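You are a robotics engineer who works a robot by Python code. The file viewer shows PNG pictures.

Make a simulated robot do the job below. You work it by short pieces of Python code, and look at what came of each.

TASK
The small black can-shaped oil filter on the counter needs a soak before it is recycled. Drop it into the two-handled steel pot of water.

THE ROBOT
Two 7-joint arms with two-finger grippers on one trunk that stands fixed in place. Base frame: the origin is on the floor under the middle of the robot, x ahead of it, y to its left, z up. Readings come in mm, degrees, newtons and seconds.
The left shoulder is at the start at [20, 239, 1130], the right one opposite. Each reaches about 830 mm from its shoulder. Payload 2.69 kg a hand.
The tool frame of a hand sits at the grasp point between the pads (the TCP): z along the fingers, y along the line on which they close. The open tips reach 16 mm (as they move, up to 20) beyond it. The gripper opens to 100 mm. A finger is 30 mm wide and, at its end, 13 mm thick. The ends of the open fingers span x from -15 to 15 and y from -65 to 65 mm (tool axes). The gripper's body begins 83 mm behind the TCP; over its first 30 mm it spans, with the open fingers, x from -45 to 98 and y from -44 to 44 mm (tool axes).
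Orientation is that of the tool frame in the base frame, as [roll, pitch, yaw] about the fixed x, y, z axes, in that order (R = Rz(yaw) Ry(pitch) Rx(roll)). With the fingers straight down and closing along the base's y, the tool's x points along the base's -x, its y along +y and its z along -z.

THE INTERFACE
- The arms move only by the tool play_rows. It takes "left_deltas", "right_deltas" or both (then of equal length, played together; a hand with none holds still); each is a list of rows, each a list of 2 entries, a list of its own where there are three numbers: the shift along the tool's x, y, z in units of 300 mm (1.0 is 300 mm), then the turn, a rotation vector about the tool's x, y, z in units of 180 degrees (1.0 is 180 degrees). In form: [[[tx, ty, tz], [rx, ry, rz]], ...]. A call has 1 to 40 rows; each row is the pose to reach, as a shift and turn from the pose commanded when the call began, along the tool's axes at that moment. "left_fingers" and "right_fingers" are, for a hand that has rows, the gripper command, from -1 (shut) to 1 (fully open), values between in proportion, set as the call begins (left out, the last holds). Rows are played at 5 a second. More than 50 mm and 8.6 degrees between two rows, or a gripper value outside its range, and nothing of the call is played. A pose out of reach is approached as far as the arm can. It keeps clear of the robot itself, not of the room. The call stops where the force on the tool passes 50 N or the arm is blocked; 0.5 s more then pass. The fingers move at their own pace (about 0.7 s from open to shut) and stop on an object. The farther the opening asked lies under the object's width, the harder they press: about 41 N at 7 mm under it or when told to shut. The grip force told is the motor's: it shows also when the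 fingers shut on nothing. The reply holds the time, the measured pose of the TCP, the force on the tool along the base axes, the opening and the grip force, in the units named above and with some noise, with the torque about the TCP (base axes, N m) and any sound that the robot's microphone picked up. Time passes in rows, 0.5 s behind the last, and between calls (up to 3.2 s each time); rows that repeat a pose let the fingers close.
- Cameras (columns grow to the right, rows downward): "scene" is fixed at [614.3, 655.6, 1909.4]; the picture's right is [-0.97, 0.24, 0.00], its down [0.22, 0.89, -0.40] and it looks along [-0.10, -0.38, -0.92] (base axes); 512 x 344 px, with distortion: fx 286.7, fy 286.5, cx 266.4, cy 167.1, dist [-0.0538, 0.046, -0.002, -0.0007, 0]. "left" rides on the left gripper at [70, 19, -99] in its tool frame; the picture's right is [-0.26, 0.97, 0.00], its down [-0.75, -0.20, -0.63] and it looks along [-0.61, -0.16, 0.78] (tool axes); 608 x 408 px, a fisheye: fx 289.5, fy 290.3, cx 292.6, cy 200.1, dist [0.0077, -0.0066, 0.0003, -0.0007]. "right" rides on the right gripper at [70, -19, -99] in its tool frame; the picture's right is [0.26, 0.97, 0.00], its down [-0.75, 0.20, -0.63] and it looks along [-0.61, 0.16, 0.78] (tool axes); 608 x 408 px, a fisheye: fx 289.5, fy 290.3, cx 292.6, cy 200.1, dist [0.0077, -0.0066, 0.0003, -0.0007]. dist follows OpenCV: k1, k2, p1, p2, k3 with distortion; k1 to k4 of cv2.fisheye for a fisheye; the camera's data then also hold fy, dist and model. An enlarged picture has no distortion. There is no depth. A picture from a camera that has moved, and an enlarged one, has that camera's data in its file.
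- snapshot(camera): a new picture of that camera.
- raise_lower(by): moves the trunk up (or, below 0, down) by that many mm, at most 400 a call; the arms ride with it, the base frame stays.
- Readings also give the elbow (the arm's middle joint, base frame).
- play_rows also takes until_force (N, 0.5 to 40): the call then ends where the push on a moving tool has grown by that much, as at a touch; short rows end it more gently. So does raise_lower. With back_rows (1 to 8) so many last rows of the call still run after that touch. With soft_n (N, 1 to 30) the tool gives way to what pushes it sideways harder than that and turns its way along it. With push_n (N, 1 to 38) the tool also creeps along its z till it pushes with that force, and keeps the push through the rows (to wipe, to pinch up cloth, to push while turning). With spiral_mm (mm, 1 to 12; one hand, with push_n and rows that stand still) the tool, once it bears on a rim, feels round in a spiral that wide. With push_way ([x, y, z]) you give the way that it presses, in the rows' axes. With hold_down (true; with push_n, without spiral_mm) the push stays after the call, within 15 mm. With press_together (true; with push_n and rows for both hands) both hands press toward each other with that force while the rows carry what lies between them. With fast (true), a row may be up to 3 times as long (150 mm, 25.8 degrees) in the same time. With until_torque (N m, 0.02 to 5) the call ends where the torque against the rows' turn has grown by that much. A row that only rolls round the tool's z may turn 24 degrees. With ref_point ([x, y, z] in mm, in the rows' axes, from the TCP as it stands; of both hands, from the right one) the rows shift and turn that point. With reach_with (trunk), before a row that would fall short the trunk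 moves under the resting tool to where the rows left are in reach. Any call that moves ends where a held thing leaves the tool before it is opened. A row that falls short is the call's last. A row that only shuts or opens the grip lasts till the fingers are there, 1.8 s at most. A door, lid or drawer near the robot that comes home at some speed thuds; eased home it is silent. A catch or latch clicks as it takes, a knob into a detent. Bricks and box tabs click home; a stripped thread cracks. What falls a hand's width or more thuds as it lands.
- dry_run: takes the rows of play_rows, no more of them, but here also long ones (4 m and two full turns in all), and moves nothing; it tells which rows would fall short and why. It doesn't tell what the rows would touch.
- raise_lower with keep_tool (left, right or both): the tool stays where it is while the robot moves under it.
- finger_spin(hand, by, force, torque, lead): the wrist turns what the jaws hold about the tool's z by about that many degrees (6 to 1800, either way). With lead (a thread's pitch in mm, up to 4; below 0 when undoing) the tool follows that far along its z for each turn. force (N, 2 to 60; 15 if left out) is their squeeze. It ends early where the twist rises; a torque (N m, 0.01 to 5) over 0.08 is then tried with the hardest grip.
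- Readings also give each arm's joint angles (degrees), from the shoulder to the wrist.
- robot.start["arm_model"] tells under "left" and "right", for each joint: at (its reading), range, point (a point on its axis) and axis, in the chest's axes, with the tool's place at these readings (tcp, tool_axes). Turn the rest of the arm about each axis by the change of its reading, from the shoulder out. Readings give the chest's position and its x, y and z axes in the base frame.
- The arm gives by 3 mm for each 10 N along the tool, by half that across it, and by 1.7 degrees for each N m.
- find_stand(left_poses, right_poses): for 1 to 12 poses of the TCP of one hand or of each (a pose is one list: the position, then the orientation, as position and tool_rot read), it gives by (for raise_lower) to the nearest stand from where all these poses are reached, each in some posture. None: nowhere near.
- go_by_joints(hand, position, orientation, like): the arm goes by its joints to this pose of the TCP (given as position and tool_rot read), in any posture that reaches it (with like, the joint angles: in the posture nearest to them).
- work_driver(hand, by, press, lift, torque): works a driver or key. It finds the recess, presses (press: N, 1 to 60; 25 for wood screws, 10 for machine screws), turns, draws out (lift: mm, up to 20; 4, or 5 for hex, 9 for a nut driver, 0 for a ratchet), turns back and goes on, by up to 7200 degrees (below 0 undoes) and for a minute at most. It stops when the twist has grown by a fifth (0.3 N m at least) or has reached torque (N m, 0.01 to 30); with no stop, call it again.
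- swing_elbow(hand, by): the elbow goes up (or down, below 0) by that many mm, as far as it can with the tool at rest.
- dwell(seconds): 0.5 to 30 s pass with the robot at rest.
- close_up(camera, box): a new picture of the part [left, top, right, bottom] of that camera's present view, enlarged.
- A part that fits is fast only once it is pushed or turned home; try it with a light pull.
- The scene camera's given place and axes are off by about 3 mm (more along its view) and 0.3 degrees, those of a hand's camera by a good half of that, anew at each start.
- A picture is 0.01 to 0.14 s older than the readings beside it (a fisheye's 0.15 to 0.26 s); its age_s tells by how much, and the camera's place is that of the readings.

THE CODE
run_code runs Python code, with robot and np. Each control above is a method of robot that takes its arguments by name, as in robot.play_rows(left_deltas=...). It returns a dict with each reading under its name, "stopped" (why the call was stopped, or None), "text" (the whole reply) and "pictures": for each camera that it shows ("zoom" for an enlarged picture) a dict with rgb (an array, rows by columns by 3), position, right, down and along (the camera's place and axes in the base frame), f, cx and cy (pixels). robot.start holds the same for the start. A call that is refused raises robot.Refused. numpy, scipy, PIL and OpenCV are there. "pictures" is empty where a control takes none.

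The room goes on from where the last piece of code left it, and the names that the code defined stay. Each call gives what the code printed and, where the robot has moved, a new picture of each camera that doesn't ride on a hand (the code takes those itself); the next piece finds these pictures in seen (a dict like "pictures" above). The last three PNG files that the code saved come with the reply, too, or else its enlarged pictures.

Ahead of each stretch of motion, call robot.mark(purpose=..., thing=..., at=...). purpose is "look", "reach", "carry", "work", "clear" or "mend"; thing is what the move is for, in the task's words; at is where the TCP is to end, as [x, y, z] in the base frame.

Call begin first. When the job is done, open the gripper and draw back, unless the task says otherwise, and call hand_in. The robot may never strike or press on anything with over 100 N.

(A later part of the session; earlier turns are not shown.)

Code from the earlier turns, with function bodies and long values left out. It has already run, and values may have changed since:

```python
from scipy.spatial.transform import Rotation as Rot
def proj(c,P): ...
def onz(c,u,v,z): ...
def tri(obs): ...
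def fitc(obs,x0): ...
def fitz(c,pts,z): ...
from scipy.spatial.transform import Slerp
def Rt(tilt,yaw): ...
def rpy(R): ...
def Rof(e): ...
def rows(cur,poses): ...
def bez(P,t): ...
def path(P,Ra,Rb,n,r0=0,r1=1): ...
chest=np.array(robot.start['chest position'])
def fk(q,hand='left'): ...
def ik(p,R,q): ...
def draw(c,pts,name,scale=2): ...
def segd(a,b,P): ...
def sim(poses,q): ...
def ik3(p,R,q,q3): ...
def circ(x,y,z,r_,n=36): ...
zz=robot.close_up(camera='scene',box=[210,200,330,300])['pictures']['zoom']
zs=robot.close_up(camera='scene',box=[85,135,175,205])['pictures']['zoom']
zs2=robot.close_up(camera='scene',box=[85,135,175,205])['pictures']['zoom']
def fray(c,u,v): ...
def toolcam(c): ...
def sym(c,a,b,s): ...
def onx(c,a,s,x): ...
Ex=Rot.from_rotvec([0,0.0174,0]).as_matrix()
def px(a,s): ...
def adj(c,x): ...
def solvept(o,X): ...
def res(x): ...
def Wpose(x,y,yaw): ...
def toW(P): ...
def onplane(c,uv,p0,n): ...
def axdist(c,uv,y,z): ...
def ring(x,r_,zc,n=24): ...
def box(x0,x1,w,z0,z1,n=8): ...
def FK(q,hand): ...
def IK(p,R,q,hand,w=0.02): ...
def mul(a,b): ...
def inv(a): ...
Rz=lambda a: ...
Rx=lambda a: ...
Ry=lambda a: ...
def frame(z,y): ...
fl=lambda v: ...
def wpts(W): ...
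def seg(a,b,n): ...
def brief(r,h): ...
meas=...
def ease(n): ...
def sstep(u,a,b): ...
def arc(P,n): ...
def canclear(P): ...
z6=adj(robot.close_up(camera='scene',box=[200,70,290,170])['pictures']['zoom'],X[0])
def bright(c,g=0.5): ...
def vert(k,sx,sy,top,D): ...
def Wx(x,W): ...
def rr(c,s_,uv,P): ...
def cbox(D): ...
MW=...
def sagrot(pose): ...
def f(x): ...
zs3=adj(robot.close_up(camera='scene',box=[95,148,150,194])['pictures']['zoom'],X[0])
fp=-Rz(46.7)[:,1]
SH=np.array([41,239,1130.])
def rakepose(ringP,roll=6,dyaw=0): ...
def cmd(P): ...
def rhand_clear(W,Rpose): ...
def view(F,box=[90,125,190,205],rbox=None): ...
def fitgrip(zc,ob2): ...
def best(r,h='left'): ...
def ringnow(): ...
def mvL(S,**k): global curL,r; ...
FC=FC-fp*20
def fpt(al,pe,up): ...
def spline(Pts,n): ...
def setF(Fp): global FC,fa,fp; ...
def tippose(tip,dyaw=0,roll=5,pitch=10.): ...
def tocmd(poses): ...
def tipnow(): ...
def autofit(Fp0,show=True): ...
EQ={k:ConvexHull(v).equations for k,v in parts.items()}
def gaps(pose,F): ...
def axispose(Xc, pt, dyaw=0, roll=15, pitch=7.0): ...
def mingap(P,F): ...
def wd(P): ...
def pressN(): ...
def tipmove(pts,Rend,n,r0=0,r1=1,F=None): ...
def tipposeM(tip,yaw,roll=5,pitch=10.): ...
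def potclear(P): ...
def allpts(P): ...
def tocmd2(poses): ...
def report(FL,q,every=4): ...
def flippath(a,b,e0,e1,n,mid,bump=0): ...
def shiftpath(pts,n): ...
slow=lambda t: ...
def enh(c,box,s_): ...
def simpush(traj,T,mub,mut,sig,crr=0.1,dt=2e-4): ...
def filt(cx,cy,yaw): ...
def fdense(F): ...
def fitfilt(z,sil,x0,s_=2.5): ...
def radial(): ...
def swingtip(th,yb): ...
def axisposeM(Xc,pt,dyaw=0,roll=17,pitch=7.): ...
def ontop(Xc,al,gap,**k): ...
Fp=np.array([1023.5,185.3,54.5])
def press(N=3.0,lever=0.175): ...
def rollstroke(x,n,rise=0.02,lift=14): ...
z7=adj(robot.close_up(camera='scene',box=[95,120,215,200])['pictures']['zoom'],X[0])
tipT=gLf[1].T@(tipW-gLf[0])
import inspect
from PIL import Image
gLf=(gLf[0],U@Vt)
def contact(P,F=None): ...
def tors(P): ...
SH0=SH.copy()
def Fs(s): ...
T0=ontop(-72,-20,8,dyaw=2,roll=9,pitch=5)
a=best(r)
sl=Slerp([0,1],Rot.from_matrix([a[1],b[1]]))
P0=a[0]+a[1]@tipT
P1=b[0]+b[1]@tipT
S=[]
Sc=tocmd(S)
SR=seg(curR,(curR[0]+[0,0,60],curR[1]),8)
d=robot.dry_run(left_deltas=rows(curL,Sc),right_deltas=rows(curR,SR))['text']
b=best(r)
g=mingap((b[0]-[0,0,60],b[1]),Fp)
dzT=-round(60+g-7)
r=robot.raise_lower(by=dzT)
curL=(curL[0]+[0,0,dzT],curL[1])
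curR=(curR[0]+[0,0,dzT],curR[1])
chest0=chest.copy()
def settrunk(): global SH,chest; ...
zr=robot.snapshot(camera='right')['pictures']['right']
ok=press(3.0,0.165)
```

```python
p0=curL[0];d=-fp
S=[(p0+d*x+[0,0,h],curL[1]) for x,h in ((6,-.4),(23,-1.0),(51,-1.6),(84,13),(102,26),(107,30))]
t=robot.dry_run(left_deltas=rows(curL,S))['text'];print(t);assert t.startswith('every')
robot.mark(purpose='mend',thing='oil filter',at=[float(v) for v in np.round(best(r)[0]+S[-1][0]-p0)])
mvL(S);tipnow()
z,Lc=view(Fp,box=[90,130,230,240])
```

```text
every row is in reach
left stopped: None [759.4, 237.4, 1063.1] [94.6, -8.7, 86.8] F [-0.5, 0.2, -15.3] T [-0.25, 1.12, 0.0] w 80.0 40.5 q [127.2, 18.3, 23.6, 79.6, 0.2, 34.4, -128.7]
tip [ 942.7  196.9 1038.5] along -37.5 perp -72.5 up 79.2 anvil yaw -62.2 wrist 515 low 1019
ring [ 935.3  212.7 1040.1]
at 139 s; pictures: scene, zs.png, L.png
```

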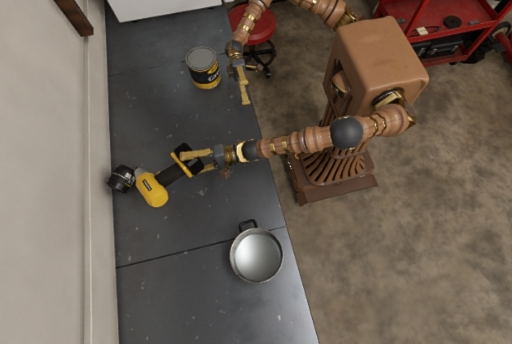

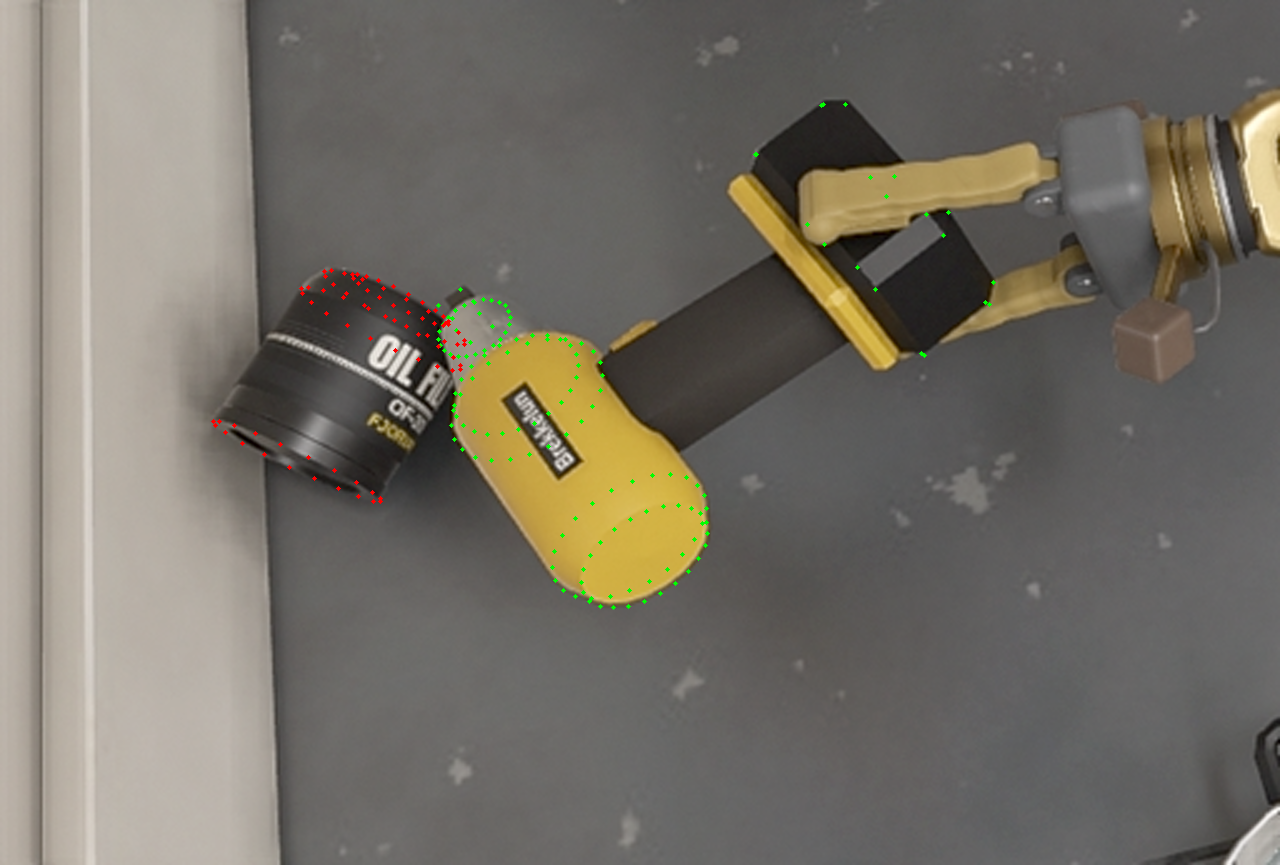

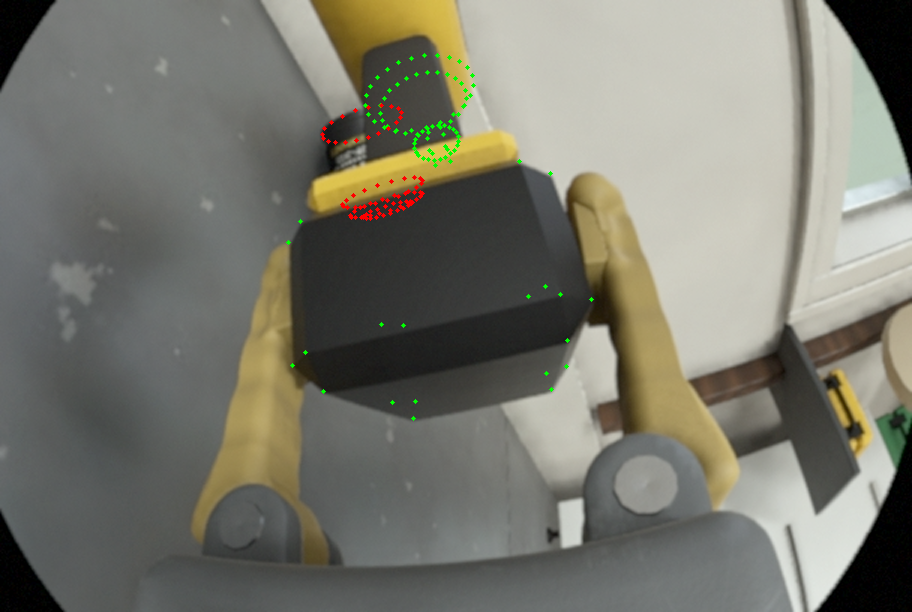

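```python
print(r['text'])
zN=autofit(Fp,show=False);draw(bright(zN,.7),[],'zN.png',2.5)
pics={k:v for k,v in list(globals().items()) if isinstance(v,dict) and 'rgb' in v}
for k,v in pics.items(): print(k,v['rgb'].shape,np.round(v['position']),round(v['f']),end=' | ')
import os;print(sorted([(round(os.path.getmtime(f))%100000,f) for f in os.listdir('.') if f.endswith('png')]))
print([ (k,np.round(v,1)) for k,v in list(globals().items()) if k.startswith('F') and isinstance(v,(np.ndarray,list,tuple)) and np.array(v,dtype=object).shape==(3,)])
```

```text
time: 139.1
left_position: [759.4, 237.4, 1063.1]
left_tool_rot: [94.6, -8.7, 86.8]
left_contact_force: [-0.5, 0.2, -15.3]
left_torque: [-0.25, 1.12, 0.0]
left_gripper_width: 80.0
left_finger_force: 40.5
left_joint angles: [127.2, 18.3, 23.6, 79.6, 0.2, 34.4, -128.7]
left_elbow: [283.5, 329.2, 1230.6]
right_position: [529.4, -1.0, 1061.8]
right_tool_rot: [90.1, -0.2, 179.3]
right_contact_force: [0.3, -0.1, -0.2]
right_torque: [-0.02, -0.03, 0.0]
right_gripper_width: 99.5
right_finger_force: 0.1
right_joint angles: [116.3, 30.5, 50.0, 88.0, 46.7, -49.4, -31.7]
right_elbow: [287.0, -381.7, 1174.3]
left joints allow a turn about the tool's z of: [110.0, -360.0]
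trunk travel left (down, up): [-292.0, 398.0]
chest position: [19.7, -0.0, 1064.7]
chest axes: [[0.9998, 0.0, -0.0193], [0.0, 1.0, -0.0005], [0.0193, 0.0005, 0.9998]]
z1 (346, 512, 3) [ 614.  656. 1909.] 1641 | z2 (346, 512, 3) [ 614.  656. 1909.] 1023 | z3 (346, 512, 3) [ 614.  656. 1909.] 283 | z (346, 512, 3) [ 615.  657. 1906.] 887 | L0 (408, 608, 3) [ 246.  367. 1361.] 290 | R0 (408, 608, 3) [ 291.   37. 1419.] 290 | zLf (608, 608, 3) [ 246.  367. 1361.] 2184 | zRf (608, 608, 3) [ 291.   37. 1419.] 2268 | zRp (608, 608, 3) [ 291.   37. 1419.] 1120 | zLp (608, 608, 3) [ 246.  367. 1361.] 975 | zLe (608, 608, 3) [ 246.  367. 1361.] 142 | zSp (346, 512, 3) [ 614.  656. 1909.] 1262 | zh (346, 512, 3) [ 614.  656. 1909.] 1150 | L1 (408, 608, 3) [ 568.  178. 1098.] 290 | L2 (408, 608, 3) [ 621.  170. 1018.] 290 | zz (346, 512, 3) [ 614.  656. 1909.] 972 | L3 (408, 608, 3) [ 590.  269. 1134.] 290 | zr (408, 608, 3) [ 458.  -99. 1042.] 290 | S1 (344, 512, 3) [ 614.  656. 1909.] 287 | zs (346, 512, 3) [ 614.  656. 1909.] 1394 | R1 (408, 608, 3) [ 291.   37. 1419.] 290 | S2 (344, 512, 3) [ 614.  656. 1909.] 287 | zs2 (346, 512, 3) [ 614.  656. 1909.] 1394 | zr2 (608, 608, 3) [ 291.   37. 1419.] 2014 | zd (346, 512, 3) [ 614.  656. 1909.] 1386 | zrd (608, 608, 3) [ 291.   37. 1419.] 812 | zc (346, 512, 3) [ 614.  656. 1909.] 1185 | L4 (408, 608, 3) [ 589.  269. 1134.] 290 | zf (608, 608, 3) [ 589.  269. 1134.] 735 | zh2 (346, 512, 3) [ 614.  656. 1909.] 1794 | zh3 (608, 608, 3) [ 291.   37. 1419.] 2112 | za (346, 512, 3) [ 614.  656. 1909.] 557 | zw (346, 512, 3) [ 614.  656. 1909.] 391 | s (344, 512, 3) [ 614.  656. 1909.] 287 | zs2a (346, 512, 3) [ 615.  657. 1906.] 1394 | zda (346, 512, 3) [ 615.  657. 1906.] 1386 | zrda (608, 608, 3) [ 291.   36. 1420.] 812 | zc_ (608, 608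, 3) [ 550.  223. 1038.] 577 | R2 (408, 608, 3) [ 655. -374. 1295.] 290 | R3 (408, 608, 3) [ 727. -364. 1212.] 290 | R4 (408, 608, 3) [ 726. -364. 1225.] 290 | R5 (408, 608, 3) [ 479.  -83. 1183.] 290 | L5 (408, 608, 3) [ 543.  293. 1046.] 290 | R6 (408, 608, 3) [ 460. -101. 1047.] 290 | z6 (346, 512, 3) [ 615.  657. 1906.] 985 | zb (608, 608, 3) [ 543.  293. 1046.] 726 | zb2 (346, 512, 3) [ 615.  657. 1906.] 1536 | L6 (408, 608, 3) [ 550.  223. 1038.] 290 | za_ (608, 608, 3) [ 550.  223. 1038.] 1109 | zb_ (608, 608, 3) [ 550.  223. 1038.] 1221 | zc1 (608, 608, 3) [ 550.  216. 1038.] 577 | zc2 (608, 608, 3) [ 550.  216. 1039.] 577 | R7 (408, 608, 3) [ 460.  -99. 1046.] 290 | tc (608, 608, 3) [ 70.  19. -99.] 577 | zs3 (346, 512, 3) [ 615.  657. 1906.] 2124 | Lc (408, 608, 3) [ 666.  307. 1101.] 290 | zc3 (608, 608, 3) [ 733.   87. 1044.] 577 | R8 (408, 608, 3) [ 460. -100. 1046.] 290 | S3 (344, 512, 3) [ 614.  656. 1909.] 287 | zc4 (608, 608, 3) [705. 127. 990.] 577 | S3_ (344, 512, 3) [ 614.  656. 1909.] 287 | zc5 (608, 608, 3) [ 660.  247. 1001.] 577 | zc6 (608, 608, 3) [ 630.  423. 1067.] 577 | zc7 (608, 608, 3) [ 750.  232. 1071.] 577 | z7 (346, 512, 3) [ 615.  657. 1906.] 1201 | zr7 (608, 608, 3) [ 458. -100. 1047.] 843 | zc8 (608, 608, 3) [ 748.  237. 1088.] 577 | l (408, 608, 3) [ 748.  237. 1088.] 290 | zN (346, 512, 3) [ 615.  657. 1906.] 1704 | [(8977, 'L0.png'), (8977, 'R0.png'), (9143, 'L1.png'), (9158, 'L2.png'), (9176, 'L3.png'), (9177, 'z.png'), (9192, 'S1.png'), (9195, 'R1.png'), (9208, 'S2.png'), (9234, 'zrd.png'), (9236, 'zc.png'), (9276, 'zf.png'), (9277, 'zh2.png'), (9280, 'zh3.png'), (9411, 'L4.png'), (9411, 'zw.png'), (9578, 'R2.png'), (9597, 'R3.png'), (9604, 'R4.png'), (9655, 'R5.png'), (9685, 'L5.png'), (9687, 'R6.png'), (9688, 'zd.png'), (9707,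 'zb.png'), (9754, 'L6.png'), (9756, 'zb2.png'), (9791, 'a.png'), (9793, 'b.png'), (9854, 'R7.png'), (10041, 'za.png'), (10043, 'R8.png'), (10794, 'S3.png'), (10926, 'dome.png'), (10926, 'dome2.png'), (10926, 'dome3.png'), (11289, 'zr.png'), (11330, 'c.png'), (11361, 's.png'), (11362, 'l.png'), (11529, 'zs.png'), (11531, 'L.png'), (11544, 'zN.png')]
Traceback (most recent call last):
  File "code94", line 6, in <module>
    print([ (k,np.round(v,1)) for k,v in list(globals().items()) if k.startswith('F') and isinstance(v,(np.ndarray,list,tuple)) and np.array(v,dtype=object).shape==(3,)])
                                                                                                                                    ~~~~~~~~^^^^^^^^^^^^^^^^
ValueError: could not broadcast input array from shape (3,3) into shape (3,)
at 139 s; pictures: zN.png
```

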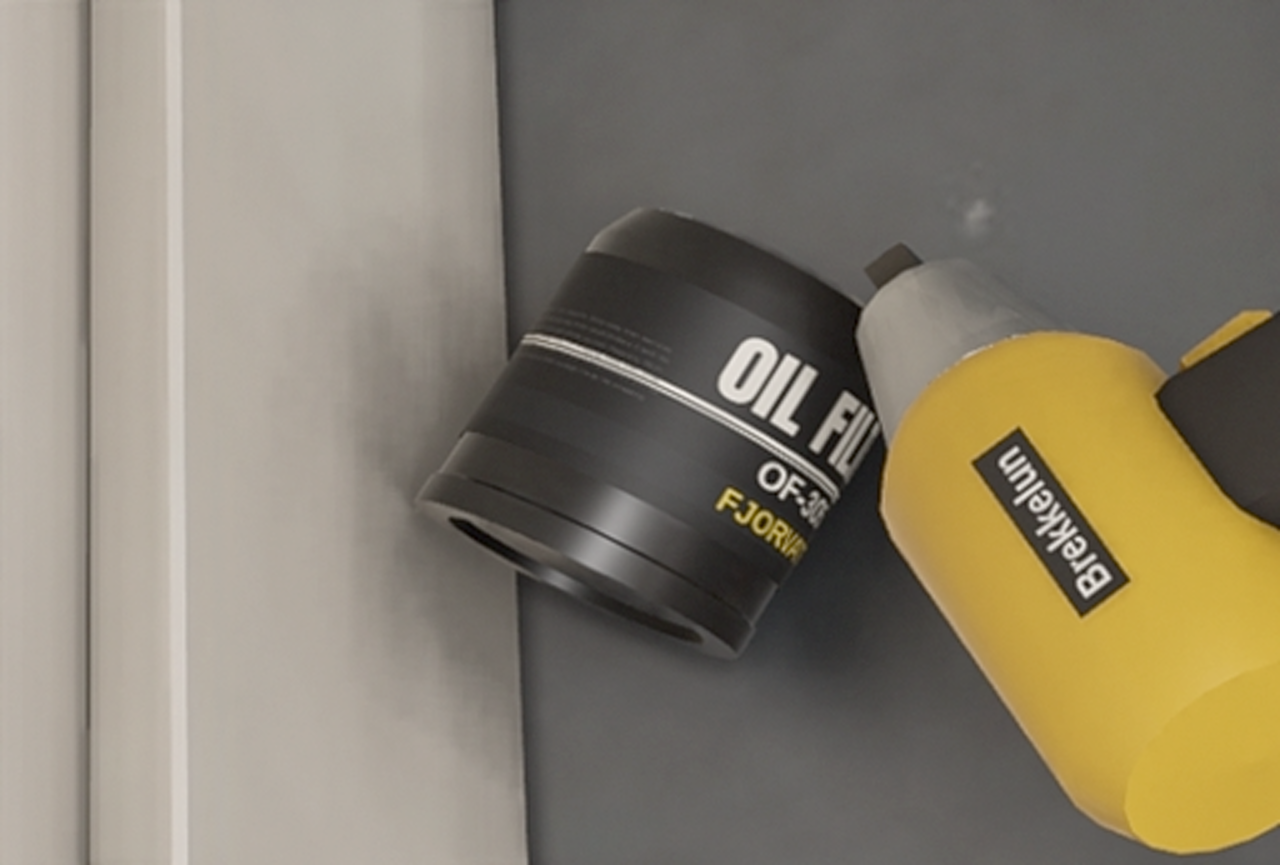

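```python
z,Lc=view(Fp)
ims=[bright(v,.7)['rgb'] for v in (zs,zs2,zs3,z7,z6,zz)]
Image.fromarray(np.vstack([np.hstack(ims[:3]),np.hstack(ims[3:])]).astype(np.uint8)).save('c.png')
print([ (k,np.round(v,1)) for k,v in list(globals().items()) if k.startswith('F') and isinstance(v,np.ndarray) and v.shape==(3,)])
zr8=robot.close_up(camera='right',box=[130,270,220,360])['pictures']['zoom'];draw(bright(zr8,.7),[],'zr.png',1.5)
os.utime('zs.png')
import linecache;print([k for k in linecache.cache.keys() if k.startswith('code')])
```

```text
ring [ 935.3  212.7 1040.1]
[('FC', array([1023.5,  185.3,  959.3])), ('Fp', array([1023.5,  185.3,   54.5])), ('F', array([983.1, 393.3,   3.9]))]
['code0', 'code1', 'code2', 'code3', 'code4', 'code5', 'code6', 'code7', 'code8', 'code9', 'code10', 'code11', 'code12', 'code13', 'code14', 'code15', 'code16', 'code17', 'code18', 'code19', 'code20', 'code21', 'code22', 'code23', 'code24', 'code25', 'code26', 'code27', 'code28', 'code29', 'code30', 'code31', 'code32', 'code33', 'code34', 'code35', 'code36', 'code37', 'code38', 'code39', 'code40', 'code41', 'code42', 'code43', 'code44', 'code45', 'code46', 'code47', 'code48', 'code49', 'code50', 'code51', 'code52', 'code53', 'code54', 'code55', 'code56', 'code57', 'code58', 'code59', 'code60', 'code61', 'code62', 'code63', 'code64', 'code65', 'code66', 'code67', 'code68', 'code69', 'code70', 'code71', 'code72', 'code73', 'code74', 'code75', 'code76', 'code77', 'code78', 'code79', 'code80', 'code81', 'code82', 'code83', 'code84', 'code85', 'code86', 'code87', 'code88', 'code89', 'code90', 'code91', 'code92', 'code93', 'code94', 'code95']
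at 139 s; pictures: c.png, zr.png, zs.png
```

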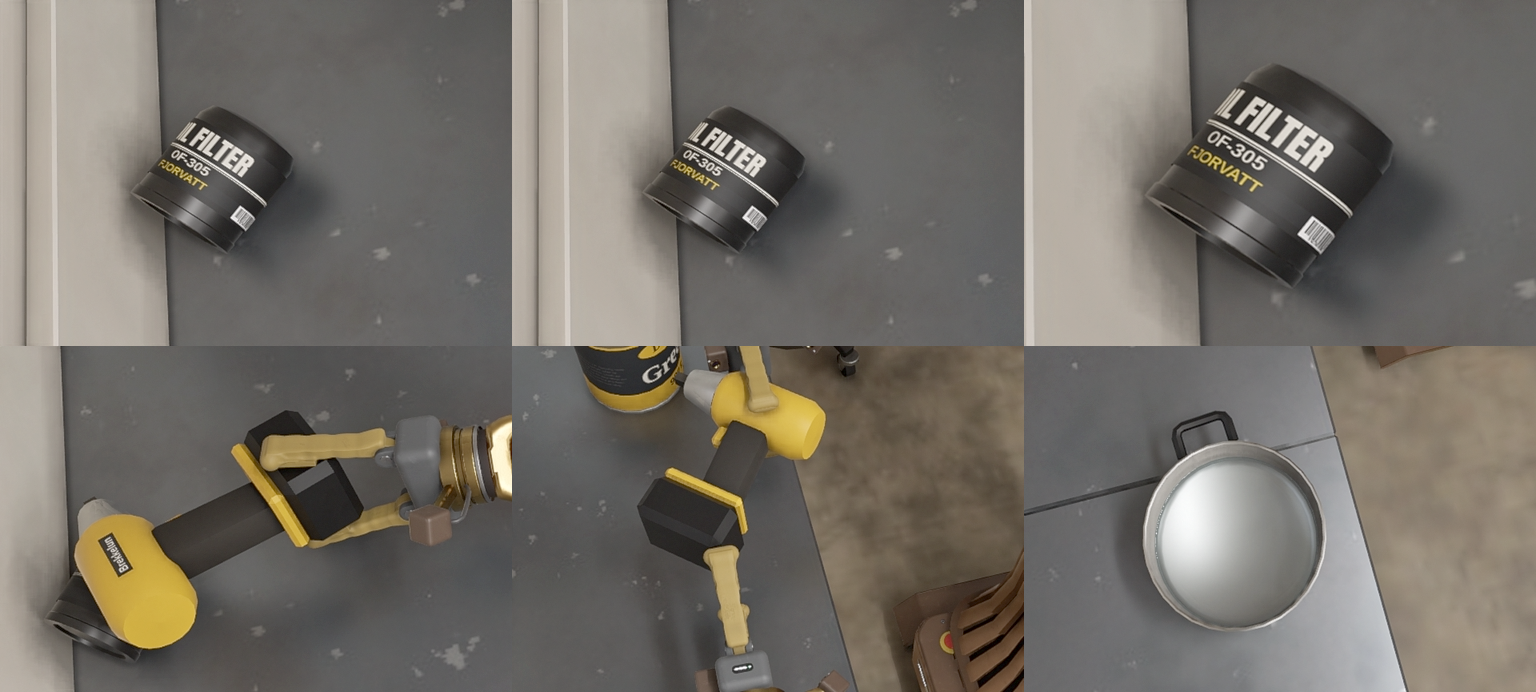

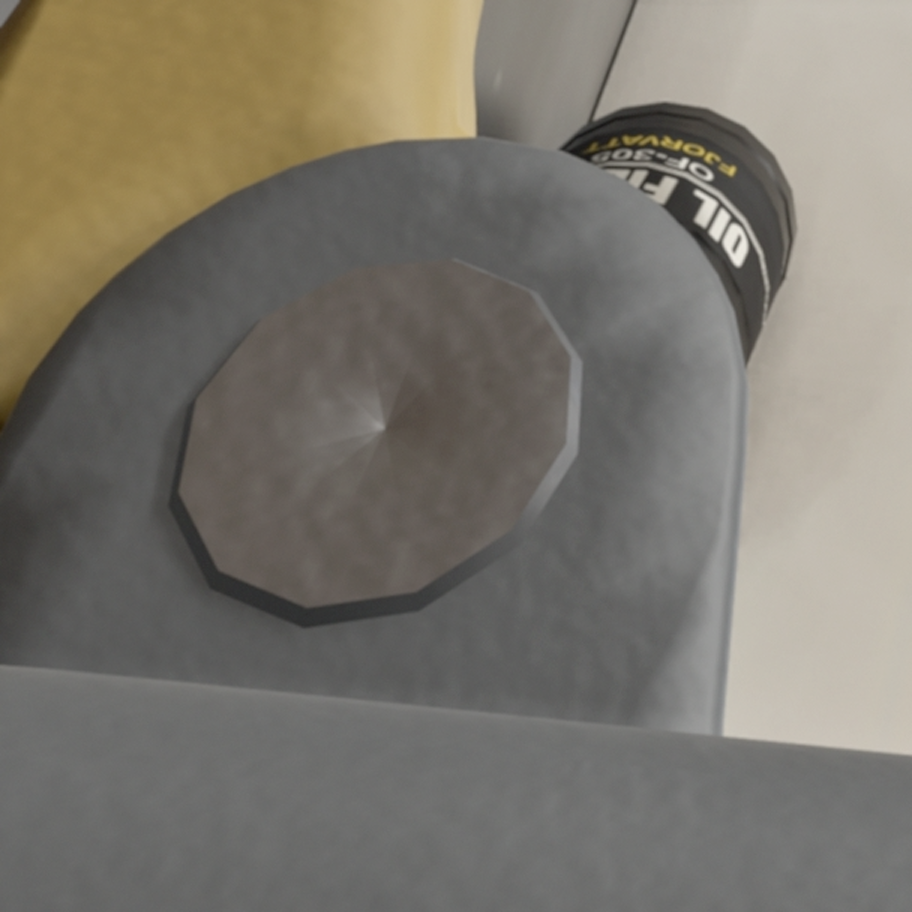

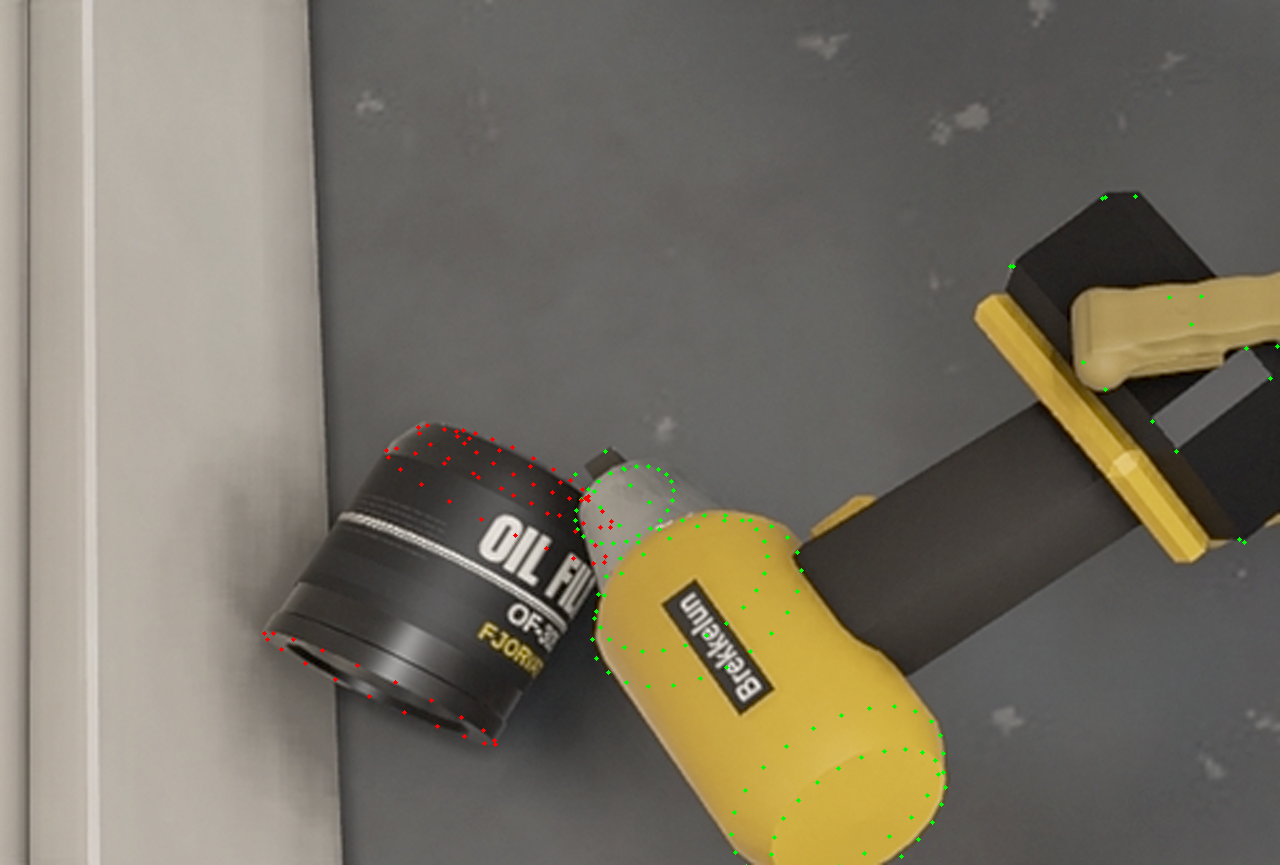

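```python
def pushsim(F0,pts,mu,c,ac,step=0.25):
    # planar pusher-slider; pts = path of the contact corner; face at along=+40
    th=np.radians(F0[2]);C=np.array(F0[:2])+ac*np.array([np.cos(th),np.sin(th)]);out=[]
    for A,B in zip(pts[:-1],pts[1:]):
        n=max(1,int(np.linalg.norm(B-A)/step))
        for p in np.linspace(A,B,n+1)[1:]:
            a=np.array([np.cos(th),np.sin(th)]);t=np.array([a[1],-a[0]]);rr_=p-C;pen=(40-ac)-rr_@a
            if pen>0 and abs(rr_@t)<38:
                k=np.array([-rr_[1],rr_[0]]);M=np.eye(2)+np.outer(k,k)/c**2
                v=-a*pen+t*((B-A)@t/n);f=np.linalg.solve(M,v);fn=-f@a;ft=f@t
                if abs(ft)>mu*fn:
                    d_=-a+np.sign(ft)*mu*t;f=d_*pen/(-a@M@d_)
                C=C+f;th+=k@f/c**2
        a=np.array([np.cos(th),np.sin(th)]);t=np.array([a[1],-a[0]])
        out.append([*(C-ac*a),np.degrees(th),(B-C)@t])
    return np.array(out)
def pol(R_,b): return SH[:2]+R_*np.array([np.cos(np.radians(b)),np.sin(np.radians(b))])
def RB(o): v=o[:2]-SH[:2];return (round(np.linalg.norm(v)),round(o[2]-np.degrees(np.arctan2(v[1],v[0]))),round(o[3]))
print(SH,RB(np.r_[Fp,0]))
for Rm in (987,990):
  for c in (20,29):
    for mu in (.12,.25,.4):
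      for ac in (0,6):
        o=pushsim(Fp,[pol(Rm,b) for b in np.arange(0,-12.1,-1.5)],mu,c,ac,.5)
        print(Rm,c,mu,ac,[RB(x) for x in o])
for k,E in EQ.items(): print(k,len(E),end=' ')
print();print(np.round(MW[MW[:,2]<60]));print(MW.min(0),MW.max(0))
```

```text
[  39.91255487  239.         1067.50946101] (985, 58, 0)
987 20 0.12 0 [(982, 74, -7), (978, 74, -3), (973, 67, -2), (965, 57, 0), (955, 41, 3), (946, 24, 11), (942, 12, 27), (942, 8, 50)]
987 20 0.12 6 [(984, 75, -8), (982, 79, -3), (979, 76, -2), (974, 70, -1), (966, 59, 0), (954, 43, 4), (945, 24, 14), (941, 12, 30)]
987 20 0.25 0 [(983, 69, -11), (980, 69, -9), (976, 64, -8), (970, 56, -7), (961, 44, -4), (951, 27, 1), (945, 13, 13), (944, 6, 33)]
987 20 0.25 6 [(984, 72, -11), (984, 75, -8), (983, 74, -8), (981, 73, -7), (979, 70, -7), (974, 64, -6), (967, 55, -4), (957, 40, -1)]
987 20 0.4 0 [(983, 64, -16), (982, 64, -15), (979, 61, -15), (975, 56, -14), (969, 49, -12), (960, 37, -10), (951, 21, -4), (946, 8, 9)]
987 20 0.4 6 [(985, 68, -15), (986, 70, -14), (987, 72, -14), (989, 76, -14), (993, 81, -14), (1000, 91, -13), (1010, 106, -13), (1023, 130, -13)]
987 29 0.12 0 [(981, 68, -10), (975, 71, -2), (969, 66, 1), (961, 57, 4), (952, 44, 9), (943, 30, 18), (938, 19, 33), (938, 17, 56)]
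987 29 0.12 6 [(982, 69, -10), (978, 74, -3), (972, 70, 0), (965, 62, 3), (955, 51, 8), (945, 36, 16), (938, 23, 30), (937, 19, 51)]
987 29 0.25 0 [(982, 66, -13), (978, 67, -8), (974, 63, -6), (967, 57, -4), (959, 47, 0), (950, 34, 7), (943, 21, 18), (940, 12, 36)]
987 29 0.25 6 [(983, 67, -13), (980, 71, -8), (978, 69, -6), (973, 65, -4), (967, 58, -2), (958, 48, 2), (948, 34, 10), (941, 21, 23)]
987 29 0.4 0 [(983, 63, -17), (981, 63, -14), (978, 61, -13), (975, 57, -12), (969, 51, -10), (962, 42, -7), (953, 31, -1), (946, 18, 10)]
987 29 0.4 6 [(984, 64, -17), (983, 68, -13), (983, 68, -13), (983, 68, -13), (983, 68, -12), (982, 68, -12), (982, 67, -12), (981, 66, -12)]
990 20 0.12 0 [(981, 70, -6), (976, 67, -2), (968, 57, 0), (957, 41, 3), (949, 23, 11), (945, 11, 27), (945, 8, 50), (945, 8, 76)]
990 20 0.12 6 [(983, 72, -7), (978, 71, -2), (971, 62, 0), (960, 47, 3), (949, 28, 11), (945, 14, 26), (944, 9, 49), (944, 9, 74)]
990 20 0.25 0 [(982, 66, -10), (977, 62, -8), (970, 53, -6), (961, 40, -3), (952, 22, 4), (947, 10, 19), (946, 5, 40), (946, 5, 66)]
990 20 0.25 6 [(983, 68, -10), (980, 67, -7), (974, 60, -5), (965, 48, -3), (954, 31, 2), (948, 15, 15), (946, 7, 35), (946, 6, 60)]
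990 20 0.4 0 [(983, 61, -15), (979, 57, -14), (973, 50, -13), (965, 39, -11), (955, 23, -6), (949, 9, 7), (948, 3, 28), (948, 2, 52)]
990 20 0.4 6 [(984, 64, -14), (982, 63, -12), (978, 58, -11), (972, 51, -10), (963, 38, -7), (953, 21, -1), (948, 8, 15), (947, 3, 37)]
990 29 0.12 0 [(981, 66, -9), (974, 66, -1), (966, 58, 3), (957, 47, 8), (948, 33, 16), (942, 21, 30), (941, 16, 51), (941, 16, 76)]
990 29 0.12 6 [(981, 67, -9), (975, 68, -1), (968, 62, 3), (958, 50, 8), (948, 35, 17), (941, 22, 31), (940, 19, 53), (940, 19, 77)]
990 29 0.25 0 [(982, 63, -12), (977, 62, -7), (970, 56, -4), (962, 46, 0), (952, 33, 7), (946, 20, 19), (943, 12, 37), (943, 12, 62)]
990 29 0.25 6 [(982, 64, -12), (978, 65, -6), (972, 60, -3), (964, 51, 1), (954, 38, 7), (946, 25, 18), (942, 15, 35), (942, 14, 60)]
990 29 0.4 0 [(983, 60, -16), (979, 59, -13), (974, 54, -11), (967, 46, -8), (959, 35, -3), (951, 22, 6), (946, 12, 21), (945, 8, 43)]
990 29 0.4 6 [(983, 62, -15), (981, 62, -12), (977, 59, -10), (972, 54, -8), (964, 45, -5), (955, 33, 2), (948, 20, 13), (944, 11, 32)]
body 188 cone 92 anvil 12 batt 44 handle 12 trig 12 hull 162 
[[-47. -28.   8.]
 [-47. -28.  42.]
 [-39. -35.   8.]
 [-39. -35.  42.]
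 [-39. -28.   0.]
 [-47.  28.   8.]
 [-47.  28.  42.]
 [-39.  35.   8.]
 [-39.  35.  42.]
 [-39.  28.   0.]
 [ 47. -28.   8.]
 [ 47. -28.  42.]
 [ 39. -35.   8.]
 [ 39. -35.  42.]
 [ 39. -28.   0.]
 [ 47.  28.   8.]
 [ 47.  28.  42.]
 [ 39.  35.   8.]
 [ 39.  35.  42.]
 [ 39.  28.   0.]]
[-105.          -35.46610213    0.        ] [ 60.          35.46610213 206.2       ]
at 139 s; pictures: none, as the robot has not moved
```

```python
print(np.round(MW[MW[:,0]<-100],1))
cornW=np.array([-105,0,174.5-6.3]);cornT=gLf[1].T@(cornW-gLf[0])
def cpose(R_,b,z=963,dyaw=2.5,roll=4,pitch=8.):
    R=tipposeM(np.zeros(3),b+dyaw,roll,pitch)[1];return np.r_[pol(R_,b),z]-R@cornT,R
def wdf(P): return round(float(np.linalg.norm(P[0]-205*P[1][:,2]-SH)),1)
def lowf(P): return round((P[0]+np.array([[x,y,z] for x in(-15,15) for y in (-62,62) for z in (-60,18)])@P[1].T)[:,2].min())
for pitch in (6.5,8,9.5):
    for R_ in (987,989,991,993):
        T=cpose(R_,-1,pitch=pitch);print(pitch,R_,wdf(T),lowf(T),round(wpts(mul(T,inv(gLf)))[:,2].min()),round(allpts(T)[:,2].min()),robot.dry_run(left_deltas=rows(curL,tocmd(seg(best(r),T,6))))['text'][:150])
for b in (0.6,0.3,0,-0.3,-.6):
    T=cpose(989,b);print(b,gaps(T,Fp),contact(T))
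```

```text
[[-105.    -5.5  169. ]
 [-105.    -5.5  180. ]
 [-105.    -5.5  169. ]
 [-105.     5.5  169. ]
 [-105.     5.5  180. ]
 [-105.     5.5  169. ]
 [-105.    -5.5  169. ]
 [-105.    -5.5  180. ]
 [-105.    -5.5  180. ]
 [-105.     5.5  180. ]
 [-105.     5.5  169. ]
 [-105.     5.5  180. ]]
6.5 987 605.5 928 940 932 every row is in reach
6.5 989 607.5 928 940 932 every row is in reach
6.5 991 609.5 928 940 932 left hand would fall short: row 6 (row 6: the arm is stretched; short by 4.0 mm and 0.0 degrees; the last pose is in reach with the trunk moved by -50
6.5 993 611.5 928 940 932 left hand would fall short: row 6 (row 6: the arm is stretched; short by 7.0 mm and 0.0 degrees; no clear posture reaches the last pose from here; wit
8 987 606.2 932 941 936 every row is in reach
8 989 608.2 932 941 936 every row is in reach
8 991 610.2 932 941 936 left hand would fall short: row 6 (row 6: the arm is stretched; short by 6.0 mm and 0.0 degrees; no clear posture reaches the last pose from here; wit
8 993 612.2 932 941 936 left hand would fall short: row 6 (row 6: the arm is stretched; short by 7.0 mm and 0.0 degrees; no clear posture reaches the last pose from here; wit
9.5 987 607.4 937 942 941 every row is in reach
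9.5 989 609.4 937 942 941 left hand would fall short: row 6 (row 6: the arm is stretched; short by 5.0 mm and 0.0 degrees; no clear posture reaches the last pose from here; wit
9.5 991 611.4 937 942 941 left hand would fall short: row 6 (row 6: the arm is stretched; short by 7.0 mm and 1.0 degrees; no clear posture reaches the last pose from here; wit
9.5 993 613.4 937 942 941 left hand would fall short: row 6 (row 6: the arm is stretched; short by 9.0 mm and 1.0 degrees; no clear posture reaches the last pose from here; wit
0.6 {'body': 56.5, 'cone': 17.5, 'anvil': 12.5, 'batt': 82.4, 'handle': 89.5, 'trig': 75.5, 'hull': 6.2} (np.float64(12.5), 'anvil', 'Xc -118 al 40 pe -27')
0.3 {'body': 52.2, 'cone': 13.2, 'anvil': 9.0, 'batt': 79.9, 'handle': 85.2, 'trig': 71.2, 'hull': 1.3} (np.float64(9.0), 'anvil', 'Xc -113 al 40 pe -27')
0 {'body': 48.0, 'cone': 9.0, 'anvil': 6.1, 'batt': 77.5, 'handle': 81.0, 'trig': 67.0, 'hull': -3.7} (np.float64(6.1), 'anvil', 'Xc -109 al 40 pe -27')
-0.3 {'body': 43.7, 'cone': 4.7, 'anvil': 3.4, 'batt': 75.1, 'handle': 76.7, 'trig': 62.7, 'hull': -8.6} (np.float64(3.4), 'anvil', 'Xc -105 al 40 pe -27')
-0.6 {'body': 39.4, 'cone': 0.4, 'anvil': 0.4, 'batt': 72.6, 'handle': 72.4, 'trig': 58.4, 'hull': -12.5} (np.float64(0.4), 'cone', 'Xc -88 al 40 pe -38')
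at 139 s; pictures: scene
```

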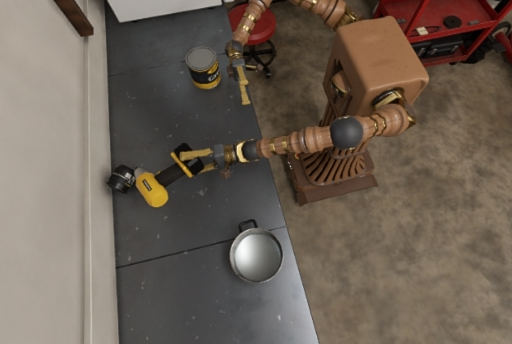

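```python
cornW=np.array([-105,0,169.]);cornT=gLf[1].T@(cornW-gLf[0])
CW=np.array([[-105,0,169.],[-88,0,159.5],[-49,0,148.5],[-39,0,142.8]])
def cpts(P): W=mul(P,inv(gLf));return (W[0]+CW@W[1].T)[:,:2]
def pushsim2(F0,poses,mu,c,ac,step=0.5):
    th=np.radians(F0[2]);C=np.array(F0[:2])+ac*np.array([np.cos(th),np.sin(th)]);out=[]
    PP=[cpts(P) for P in poses]
    for A,B in zip(PP[:-1],PP[1:]):
        n=max(1,int(np.linalg.norm(B[0]-A[0])/step))
        for ps in np.linspace(A,B,n+1)[1:]:
          for j,p in enumerate(ps):
            a=np.array([np.cos(th),np.sin(th)]);t=np.array([a[1],-a[0]]);rr_=p-C;pen=(40-ac)-rr_@a
            if 0<pen<6 and abs(rr_@t)<38:
                k=np.array([-rr_[1],rr_[0]]);M=np.eye(2)+np.outer(k,k)/c**2
                v=-a*pen+t*((B[j]-A[j])@t/n);f=np.linalg.solve(M,v);fn=-f@a;ft=f@t
                if abs(ft)>mu*fn:
                    d_=-a+np.sign(ft)*mu*t;f=d_*pen/(-a@M@d_)
                C=C+f;th+=k@f/c**2
        a=np.array([np.cos(th),np.sin(th)]);t=np.array([a[1],-a[0]])
        out.append([*(C-ac*a),np.degrees(th),(B[0]-C)@t])
    return np.array(out)
def maxpose(b,dyaw,w=607,z=966,roll=4,pitch=7.5):
    R_=987
    for _ in range(3): R_+=w-wdf(cpose(R_,b,z,dyaw,roll,pitch))
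    return cpose(R_,b,z,dyaw,roll,pitch)
bs=np.arange(0,-15.1,-2.5)
for d0,d1 in ((2.5,2.5),(0,-4),(-2,-10),(-4,-16)):
  Ps=[maxpose(b,d0+(d1-d0)*b/-15) for b in bs];print(d0,d1,[round(np.linalg.norm(cpts(P)[0]-SH[:2]),1) for P in Ps])
  for c,mu,ac in ((29,.12,5),(29,.25,5),(22,.25,5),(29,.33,5),(29,.4,0),(29,.4,6)):
        print('  ',c,mu,ac,[RB(x) for x in pushsim2(Fp,Ps,mu,c,ac)])
```

```text
2.5 2.5 [np.float64(989.0), np.float64(989.0), np.float64(989.0), np.float64(989.0), np.float64(989.0), np.float64(989.0), np.float64(989.0)]
   29 0.12 5 [(979, 71, -3), (968, 64, 3), (954, 62, 17), (938, 49, 28), (921, 52, 52), (905, 52, 73)]
   29 0.25 5 [(981, 68, -8), (973, 64, -3), (965, 63, 6), (955, 60, 15), (942, 49, 24), (927, 52, 44)]
   22 0.25 5 [(982, 70, -8), (975, 64, -5), (966, 63, 5), (957, 61, 13), (942, 42, 18), (929, 16, 30)]
   29 0.33 5 [(982, 67, -10), (977, 64, -7), (971, 64, -1), (965, 63, 6), (958, 60, 11), (947, 48, 16)]
   29 0.4 0 [(982, 64, -13), (979, 64, -10), (976, 64, -6), (973, 63, -3), (969, 63, 1), (965, 63, 5)]
   29 0.4 6 [(983, 66, -13), (981, 64, -11), (978, 64, -8), (974, 64, -4), (971, 63, -1), (967, 63, 4)]
0 -4 [np.float64(987.1), np.float64(986.4), np.float64(985.6), np.float64(984.7), np.float64(983.8), np.float64(982.7), np.float64(981.6)]
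   29 0.12 5 [(979, 74, -5), (971, 70, 0), (957, 59, 7), (941, 54, 22), (923, 46, 41), (906, 47, 66)]
   29 0.25 5 [(981, 71, -9), (977, 70, -6), (970, 63, -4), (958, 58, 4), (946, 55, 16), (930, 42, 27)]
   22 0.25 5 [(983, 74, -9), (981, 74, -8), (979, 72, -8), (974, 68, -7), (965, 58, -5), (953, 56, 7)]
   29 0.33 5 [(982, 69, -12), (980, 70, -10), (978, 68, -10), (974, 65, -9), (966, 58, -6), (956, 57, 3)]
   29 0.4 0 [(982, 64, -15), (978, 63, -14), (973, 60, -11), (967, 58, -6), (960, 57, 1), (952, 55, 7)]
   29 0.4 6 [(984, 68, -14), (985, 71, -14), (988, 77, -14), (995, 88, -14), (1009, 110, -13), (1023, 146, -15)]
-2 -10 [np.float64(984.7), np.float64(982.7), np.float64(980.4), np.float64(977.7), np.float64(974.7), np.float64(971.4), np.float64(967.7)]
   29 0.12 5 [(980, 78, -7), (979, 83, -4), (980, 89, -4), (985, 100, -4), (997, 122, -5), (1012, 146, -19)]
   29 0.25 5 [(983, 75, -11), (985, 83, -10), (993, 98, -10), (1006, 127, -10), (1018, 154, -24), (1020, 160, -61)]
   22 0.25 5 [(985, 80, -10), (993, 94, -10), (1008, 124, -10), (1020, 160, -21), (1021, 165, -59), (1021, 165, -101)]
   29 0.33 5 [(984, 73, -14), (989, 83, -14), (999, 103, -14), (1013, 136, -14), (1021, 159, -34), (1021, 160, -75)]
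   29 0.4 0 [(983, 69, -17), (985, 75, -17), (991, 87, -17), (1003, 109, -17), (1014, 144, -17), (1018, 161, -43)]
   29 0.4 6 [(985, 72, -17), (993, 85, -16), (1006, 110, -16), (1018, 146, -19), (1022, 160, -48), (1022, 160, -90)]
-4 -16 [np.float64(981.6), np.float64(977.7), np.float64(973.1), np.float64(967.7), np.float64(961.7), np.float64(954.9), np.float64(947.4)]
   29 0.12 5 [(982, 84, -10), (989, 102, -9), (1002, 131, -12), (1013, 152, -34), (1013, 154, -74), (1013, 154, -115)]
   29 0.25 5 [(985, 81, -14), (994, 102, -14), (1006, 135, -15), (1014, 156, -39), (1014, 156, -80), (1014, 156, -121)]
   22 0.25 5 [(988, 88, -13), (1002, 118, -12), (1013, 155, -22), (1014, 161, -59), (1014, 161, -101), (1014, 161, -144)]
   29 0.33 5 [(986, 79, -17), (997, 101, -17), (1008, 136, -17), (1014, 155, -42), (1014, 155, -83), (1014, 155, -125)]
   29 0.4 0 [(985, 74, -20), (992, 91, -19), (1004, 120, -19), (1010, 151, -28), (1011, 156, -66), (1011, 156, -107)]
   29 0.4 6 [(988, 78, -19), (1000, 103, -19), (1011, 139, -20), (1015, 154, -49), (1015, 154, -90), (1015, 154, -131)]
at 139 s; pictures: none, as the robot has not moved
```

```python
TA=maxpose(0.35,2.5,w=606.5,z=968);tp=TA[0]+TA[1]@tipT;P=tipnow();print(tp)
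S=tipmove([np.array([968,238,1026]),np.array([1008,256,988]),tp],TA[1],10,r1=.8)
robot.mark(purpose='mend',thing='oil filter',at=fl(TA[0]))
ok=mvL(S);P=tipnow();b=best(r);print(gaps(b,Fp),lowf(b),wdf(b),np.linalg.norm(cpts(b)[0]-SH[:2]),rpy(b[1]),rpy(TA[1]))
z,Lc=view(Fp,box=[95,150,175,225])
```

```text
tip [ 942.7  196.9 1038.5] along -37.5 perp -72.5 up 79.2 anvil yaw -62.2 wrist 515 low 1019
[1033.02926613  248.18131012  967.43180042]
[(39.4, 517, 1019), (39.7, 521, 1018), (39.5, 529, 1013), (36.6, 540, 1006), (32.1, 554, 994), (27.0, 569, 978), (18.7, 584, 964), (8.7, 596, 954), (9.0, 604, 948), (8.8, 606, 946)]
every row is in reach
left stopped: None [846.3, 273.8, 1002.3] [97.8, -3.9, 93.5] F [0.1, -0.9, -16.2] T [-0.39, 1.08, -0.02] w 80.0 40.6 q [106.1, 7.3, 15.8, 39.2, 12.0, 16.8, -122.2]
tip [1031.7  254.2  970.5] along 60.9 perp -33.3 up 11.2 anvil yaw -55.9 wrist 605 low 949
{'body': 59.6, 'cone': 20.6, 'anvil': 12.1, 'batt': 85.6, 'handle': 92.6, 'trig': 78.6, 'hull': 8.5} 940 604.9 987.4253926534724 [97.78337471 -3.85939745 93.50343165] [97.51810499 -3.96572446 92.32705987]
ring [1022.5  268.6  970.8]
at 142 s; pictures: scene, zs.png, L.png
```

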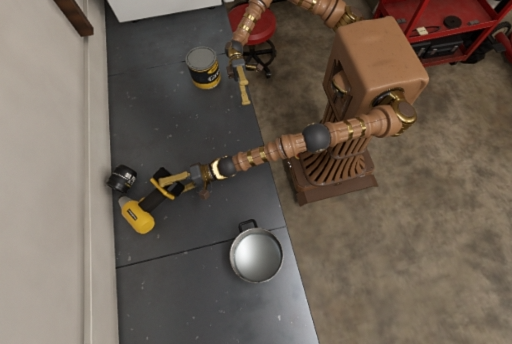

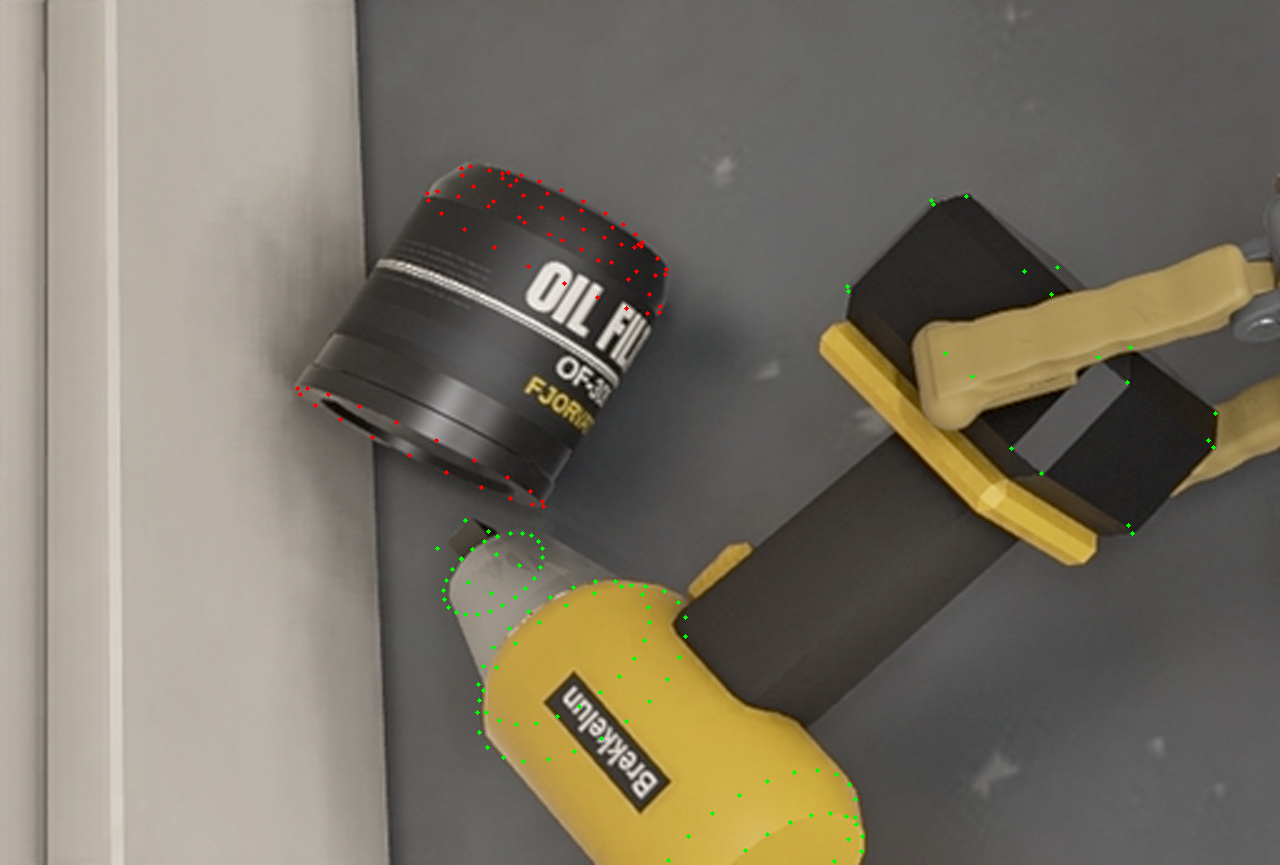

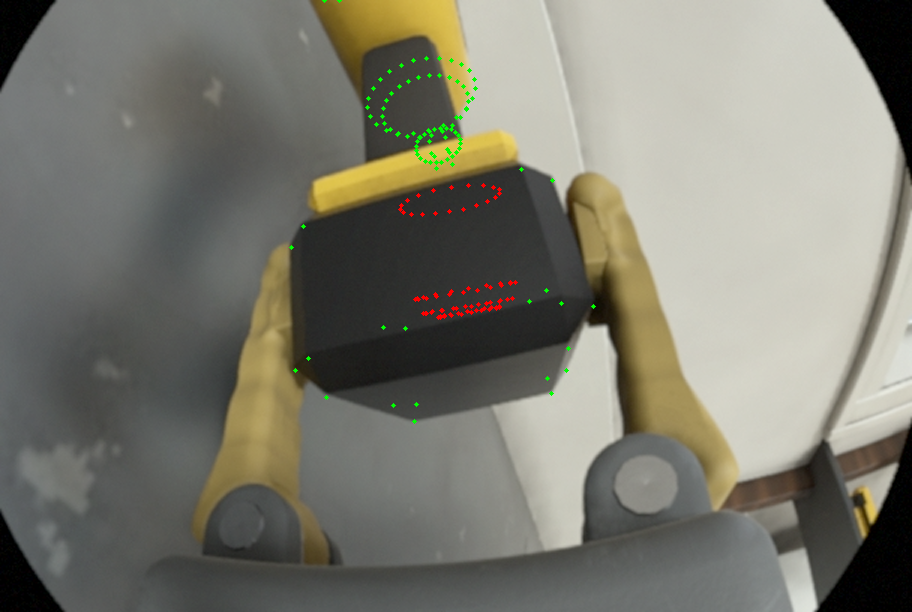

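```python
def bearing(p): return np.degrees(np.arctan2(p[1]-SH[1],p[0]-SH[0]))
def sweep(b1,n,w=607.5,z=964,dyaw=2.5,dR=0):
    a=best(r);c=a[0]+a[1]@cornT;b0=bearing(c);w0=wdf(a);dy0=np.degrees(np.arctan2(a[1][1,2],a[1][0,2]))-b0
    for w_ in np.arange(w,w-5,-.5):
        S=[]
        for u in ease(n):
            k=sstep(u,0,.3)
            S.append(maxpose(b0+(b1-b0)*u,dy0+(dyaw-dy0)*k,w0+(w_-w0)*k-dR*u,c[2]+(z-c[2])*k,pitch=7.8))
        Sc=tocmd(S);d=robot.dry_run(left_deltas=rows(curL,Sc))['text']
        if d.startswith('every'): print('w',w_,'low',lowf(S[-1]));return Sc
    raise Exception(d)
S=sweep(-2.4,10)
robot.mark(purpose='mend',thing='oil filter',at=fl(best(r)[0]+S[-1][0]-curL[0]))
ok=mvL(S,until_force=7);P=tipnow();b=best(r);print(lowf(b),wdf(b),np.linalg.norm(cpts(b)[0]-SH[:2]),bearing(cpts(b)[0]))
Fq=pushsim2(Fp,[TA,b],.25,29,5)[-1];print(Fq,RB(Fq))
z,Lc=view(Fq[:3],box=[95,140,175,215])
```

```text
w 606.5 low 933
left stopped: None [845.6, 234.5, 989.9] [98.7, -4.3, 88.9] F [0.0, -0.3, -16.3] T [-0.25, 1.12, -0.01] w 80.0 40.4 q [103.7, 7.9, 25.5, 38.7, 7.0, 16.2, -127.8]
tip [1029.   200.7  954.7] along 15.8 perp -4.5 up -4.6 anvil yaw -60.5 wrist 605 low 934
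927 605.0 985.2535675802857 -2.3926405488872295
[1017.92291636  157.06540634   66.69748142  -10.27755827] (981, 71, -10)
ring [1020.4  215.6  955.5]
at 145 s; pictures: scene, zs.png, L.png
```

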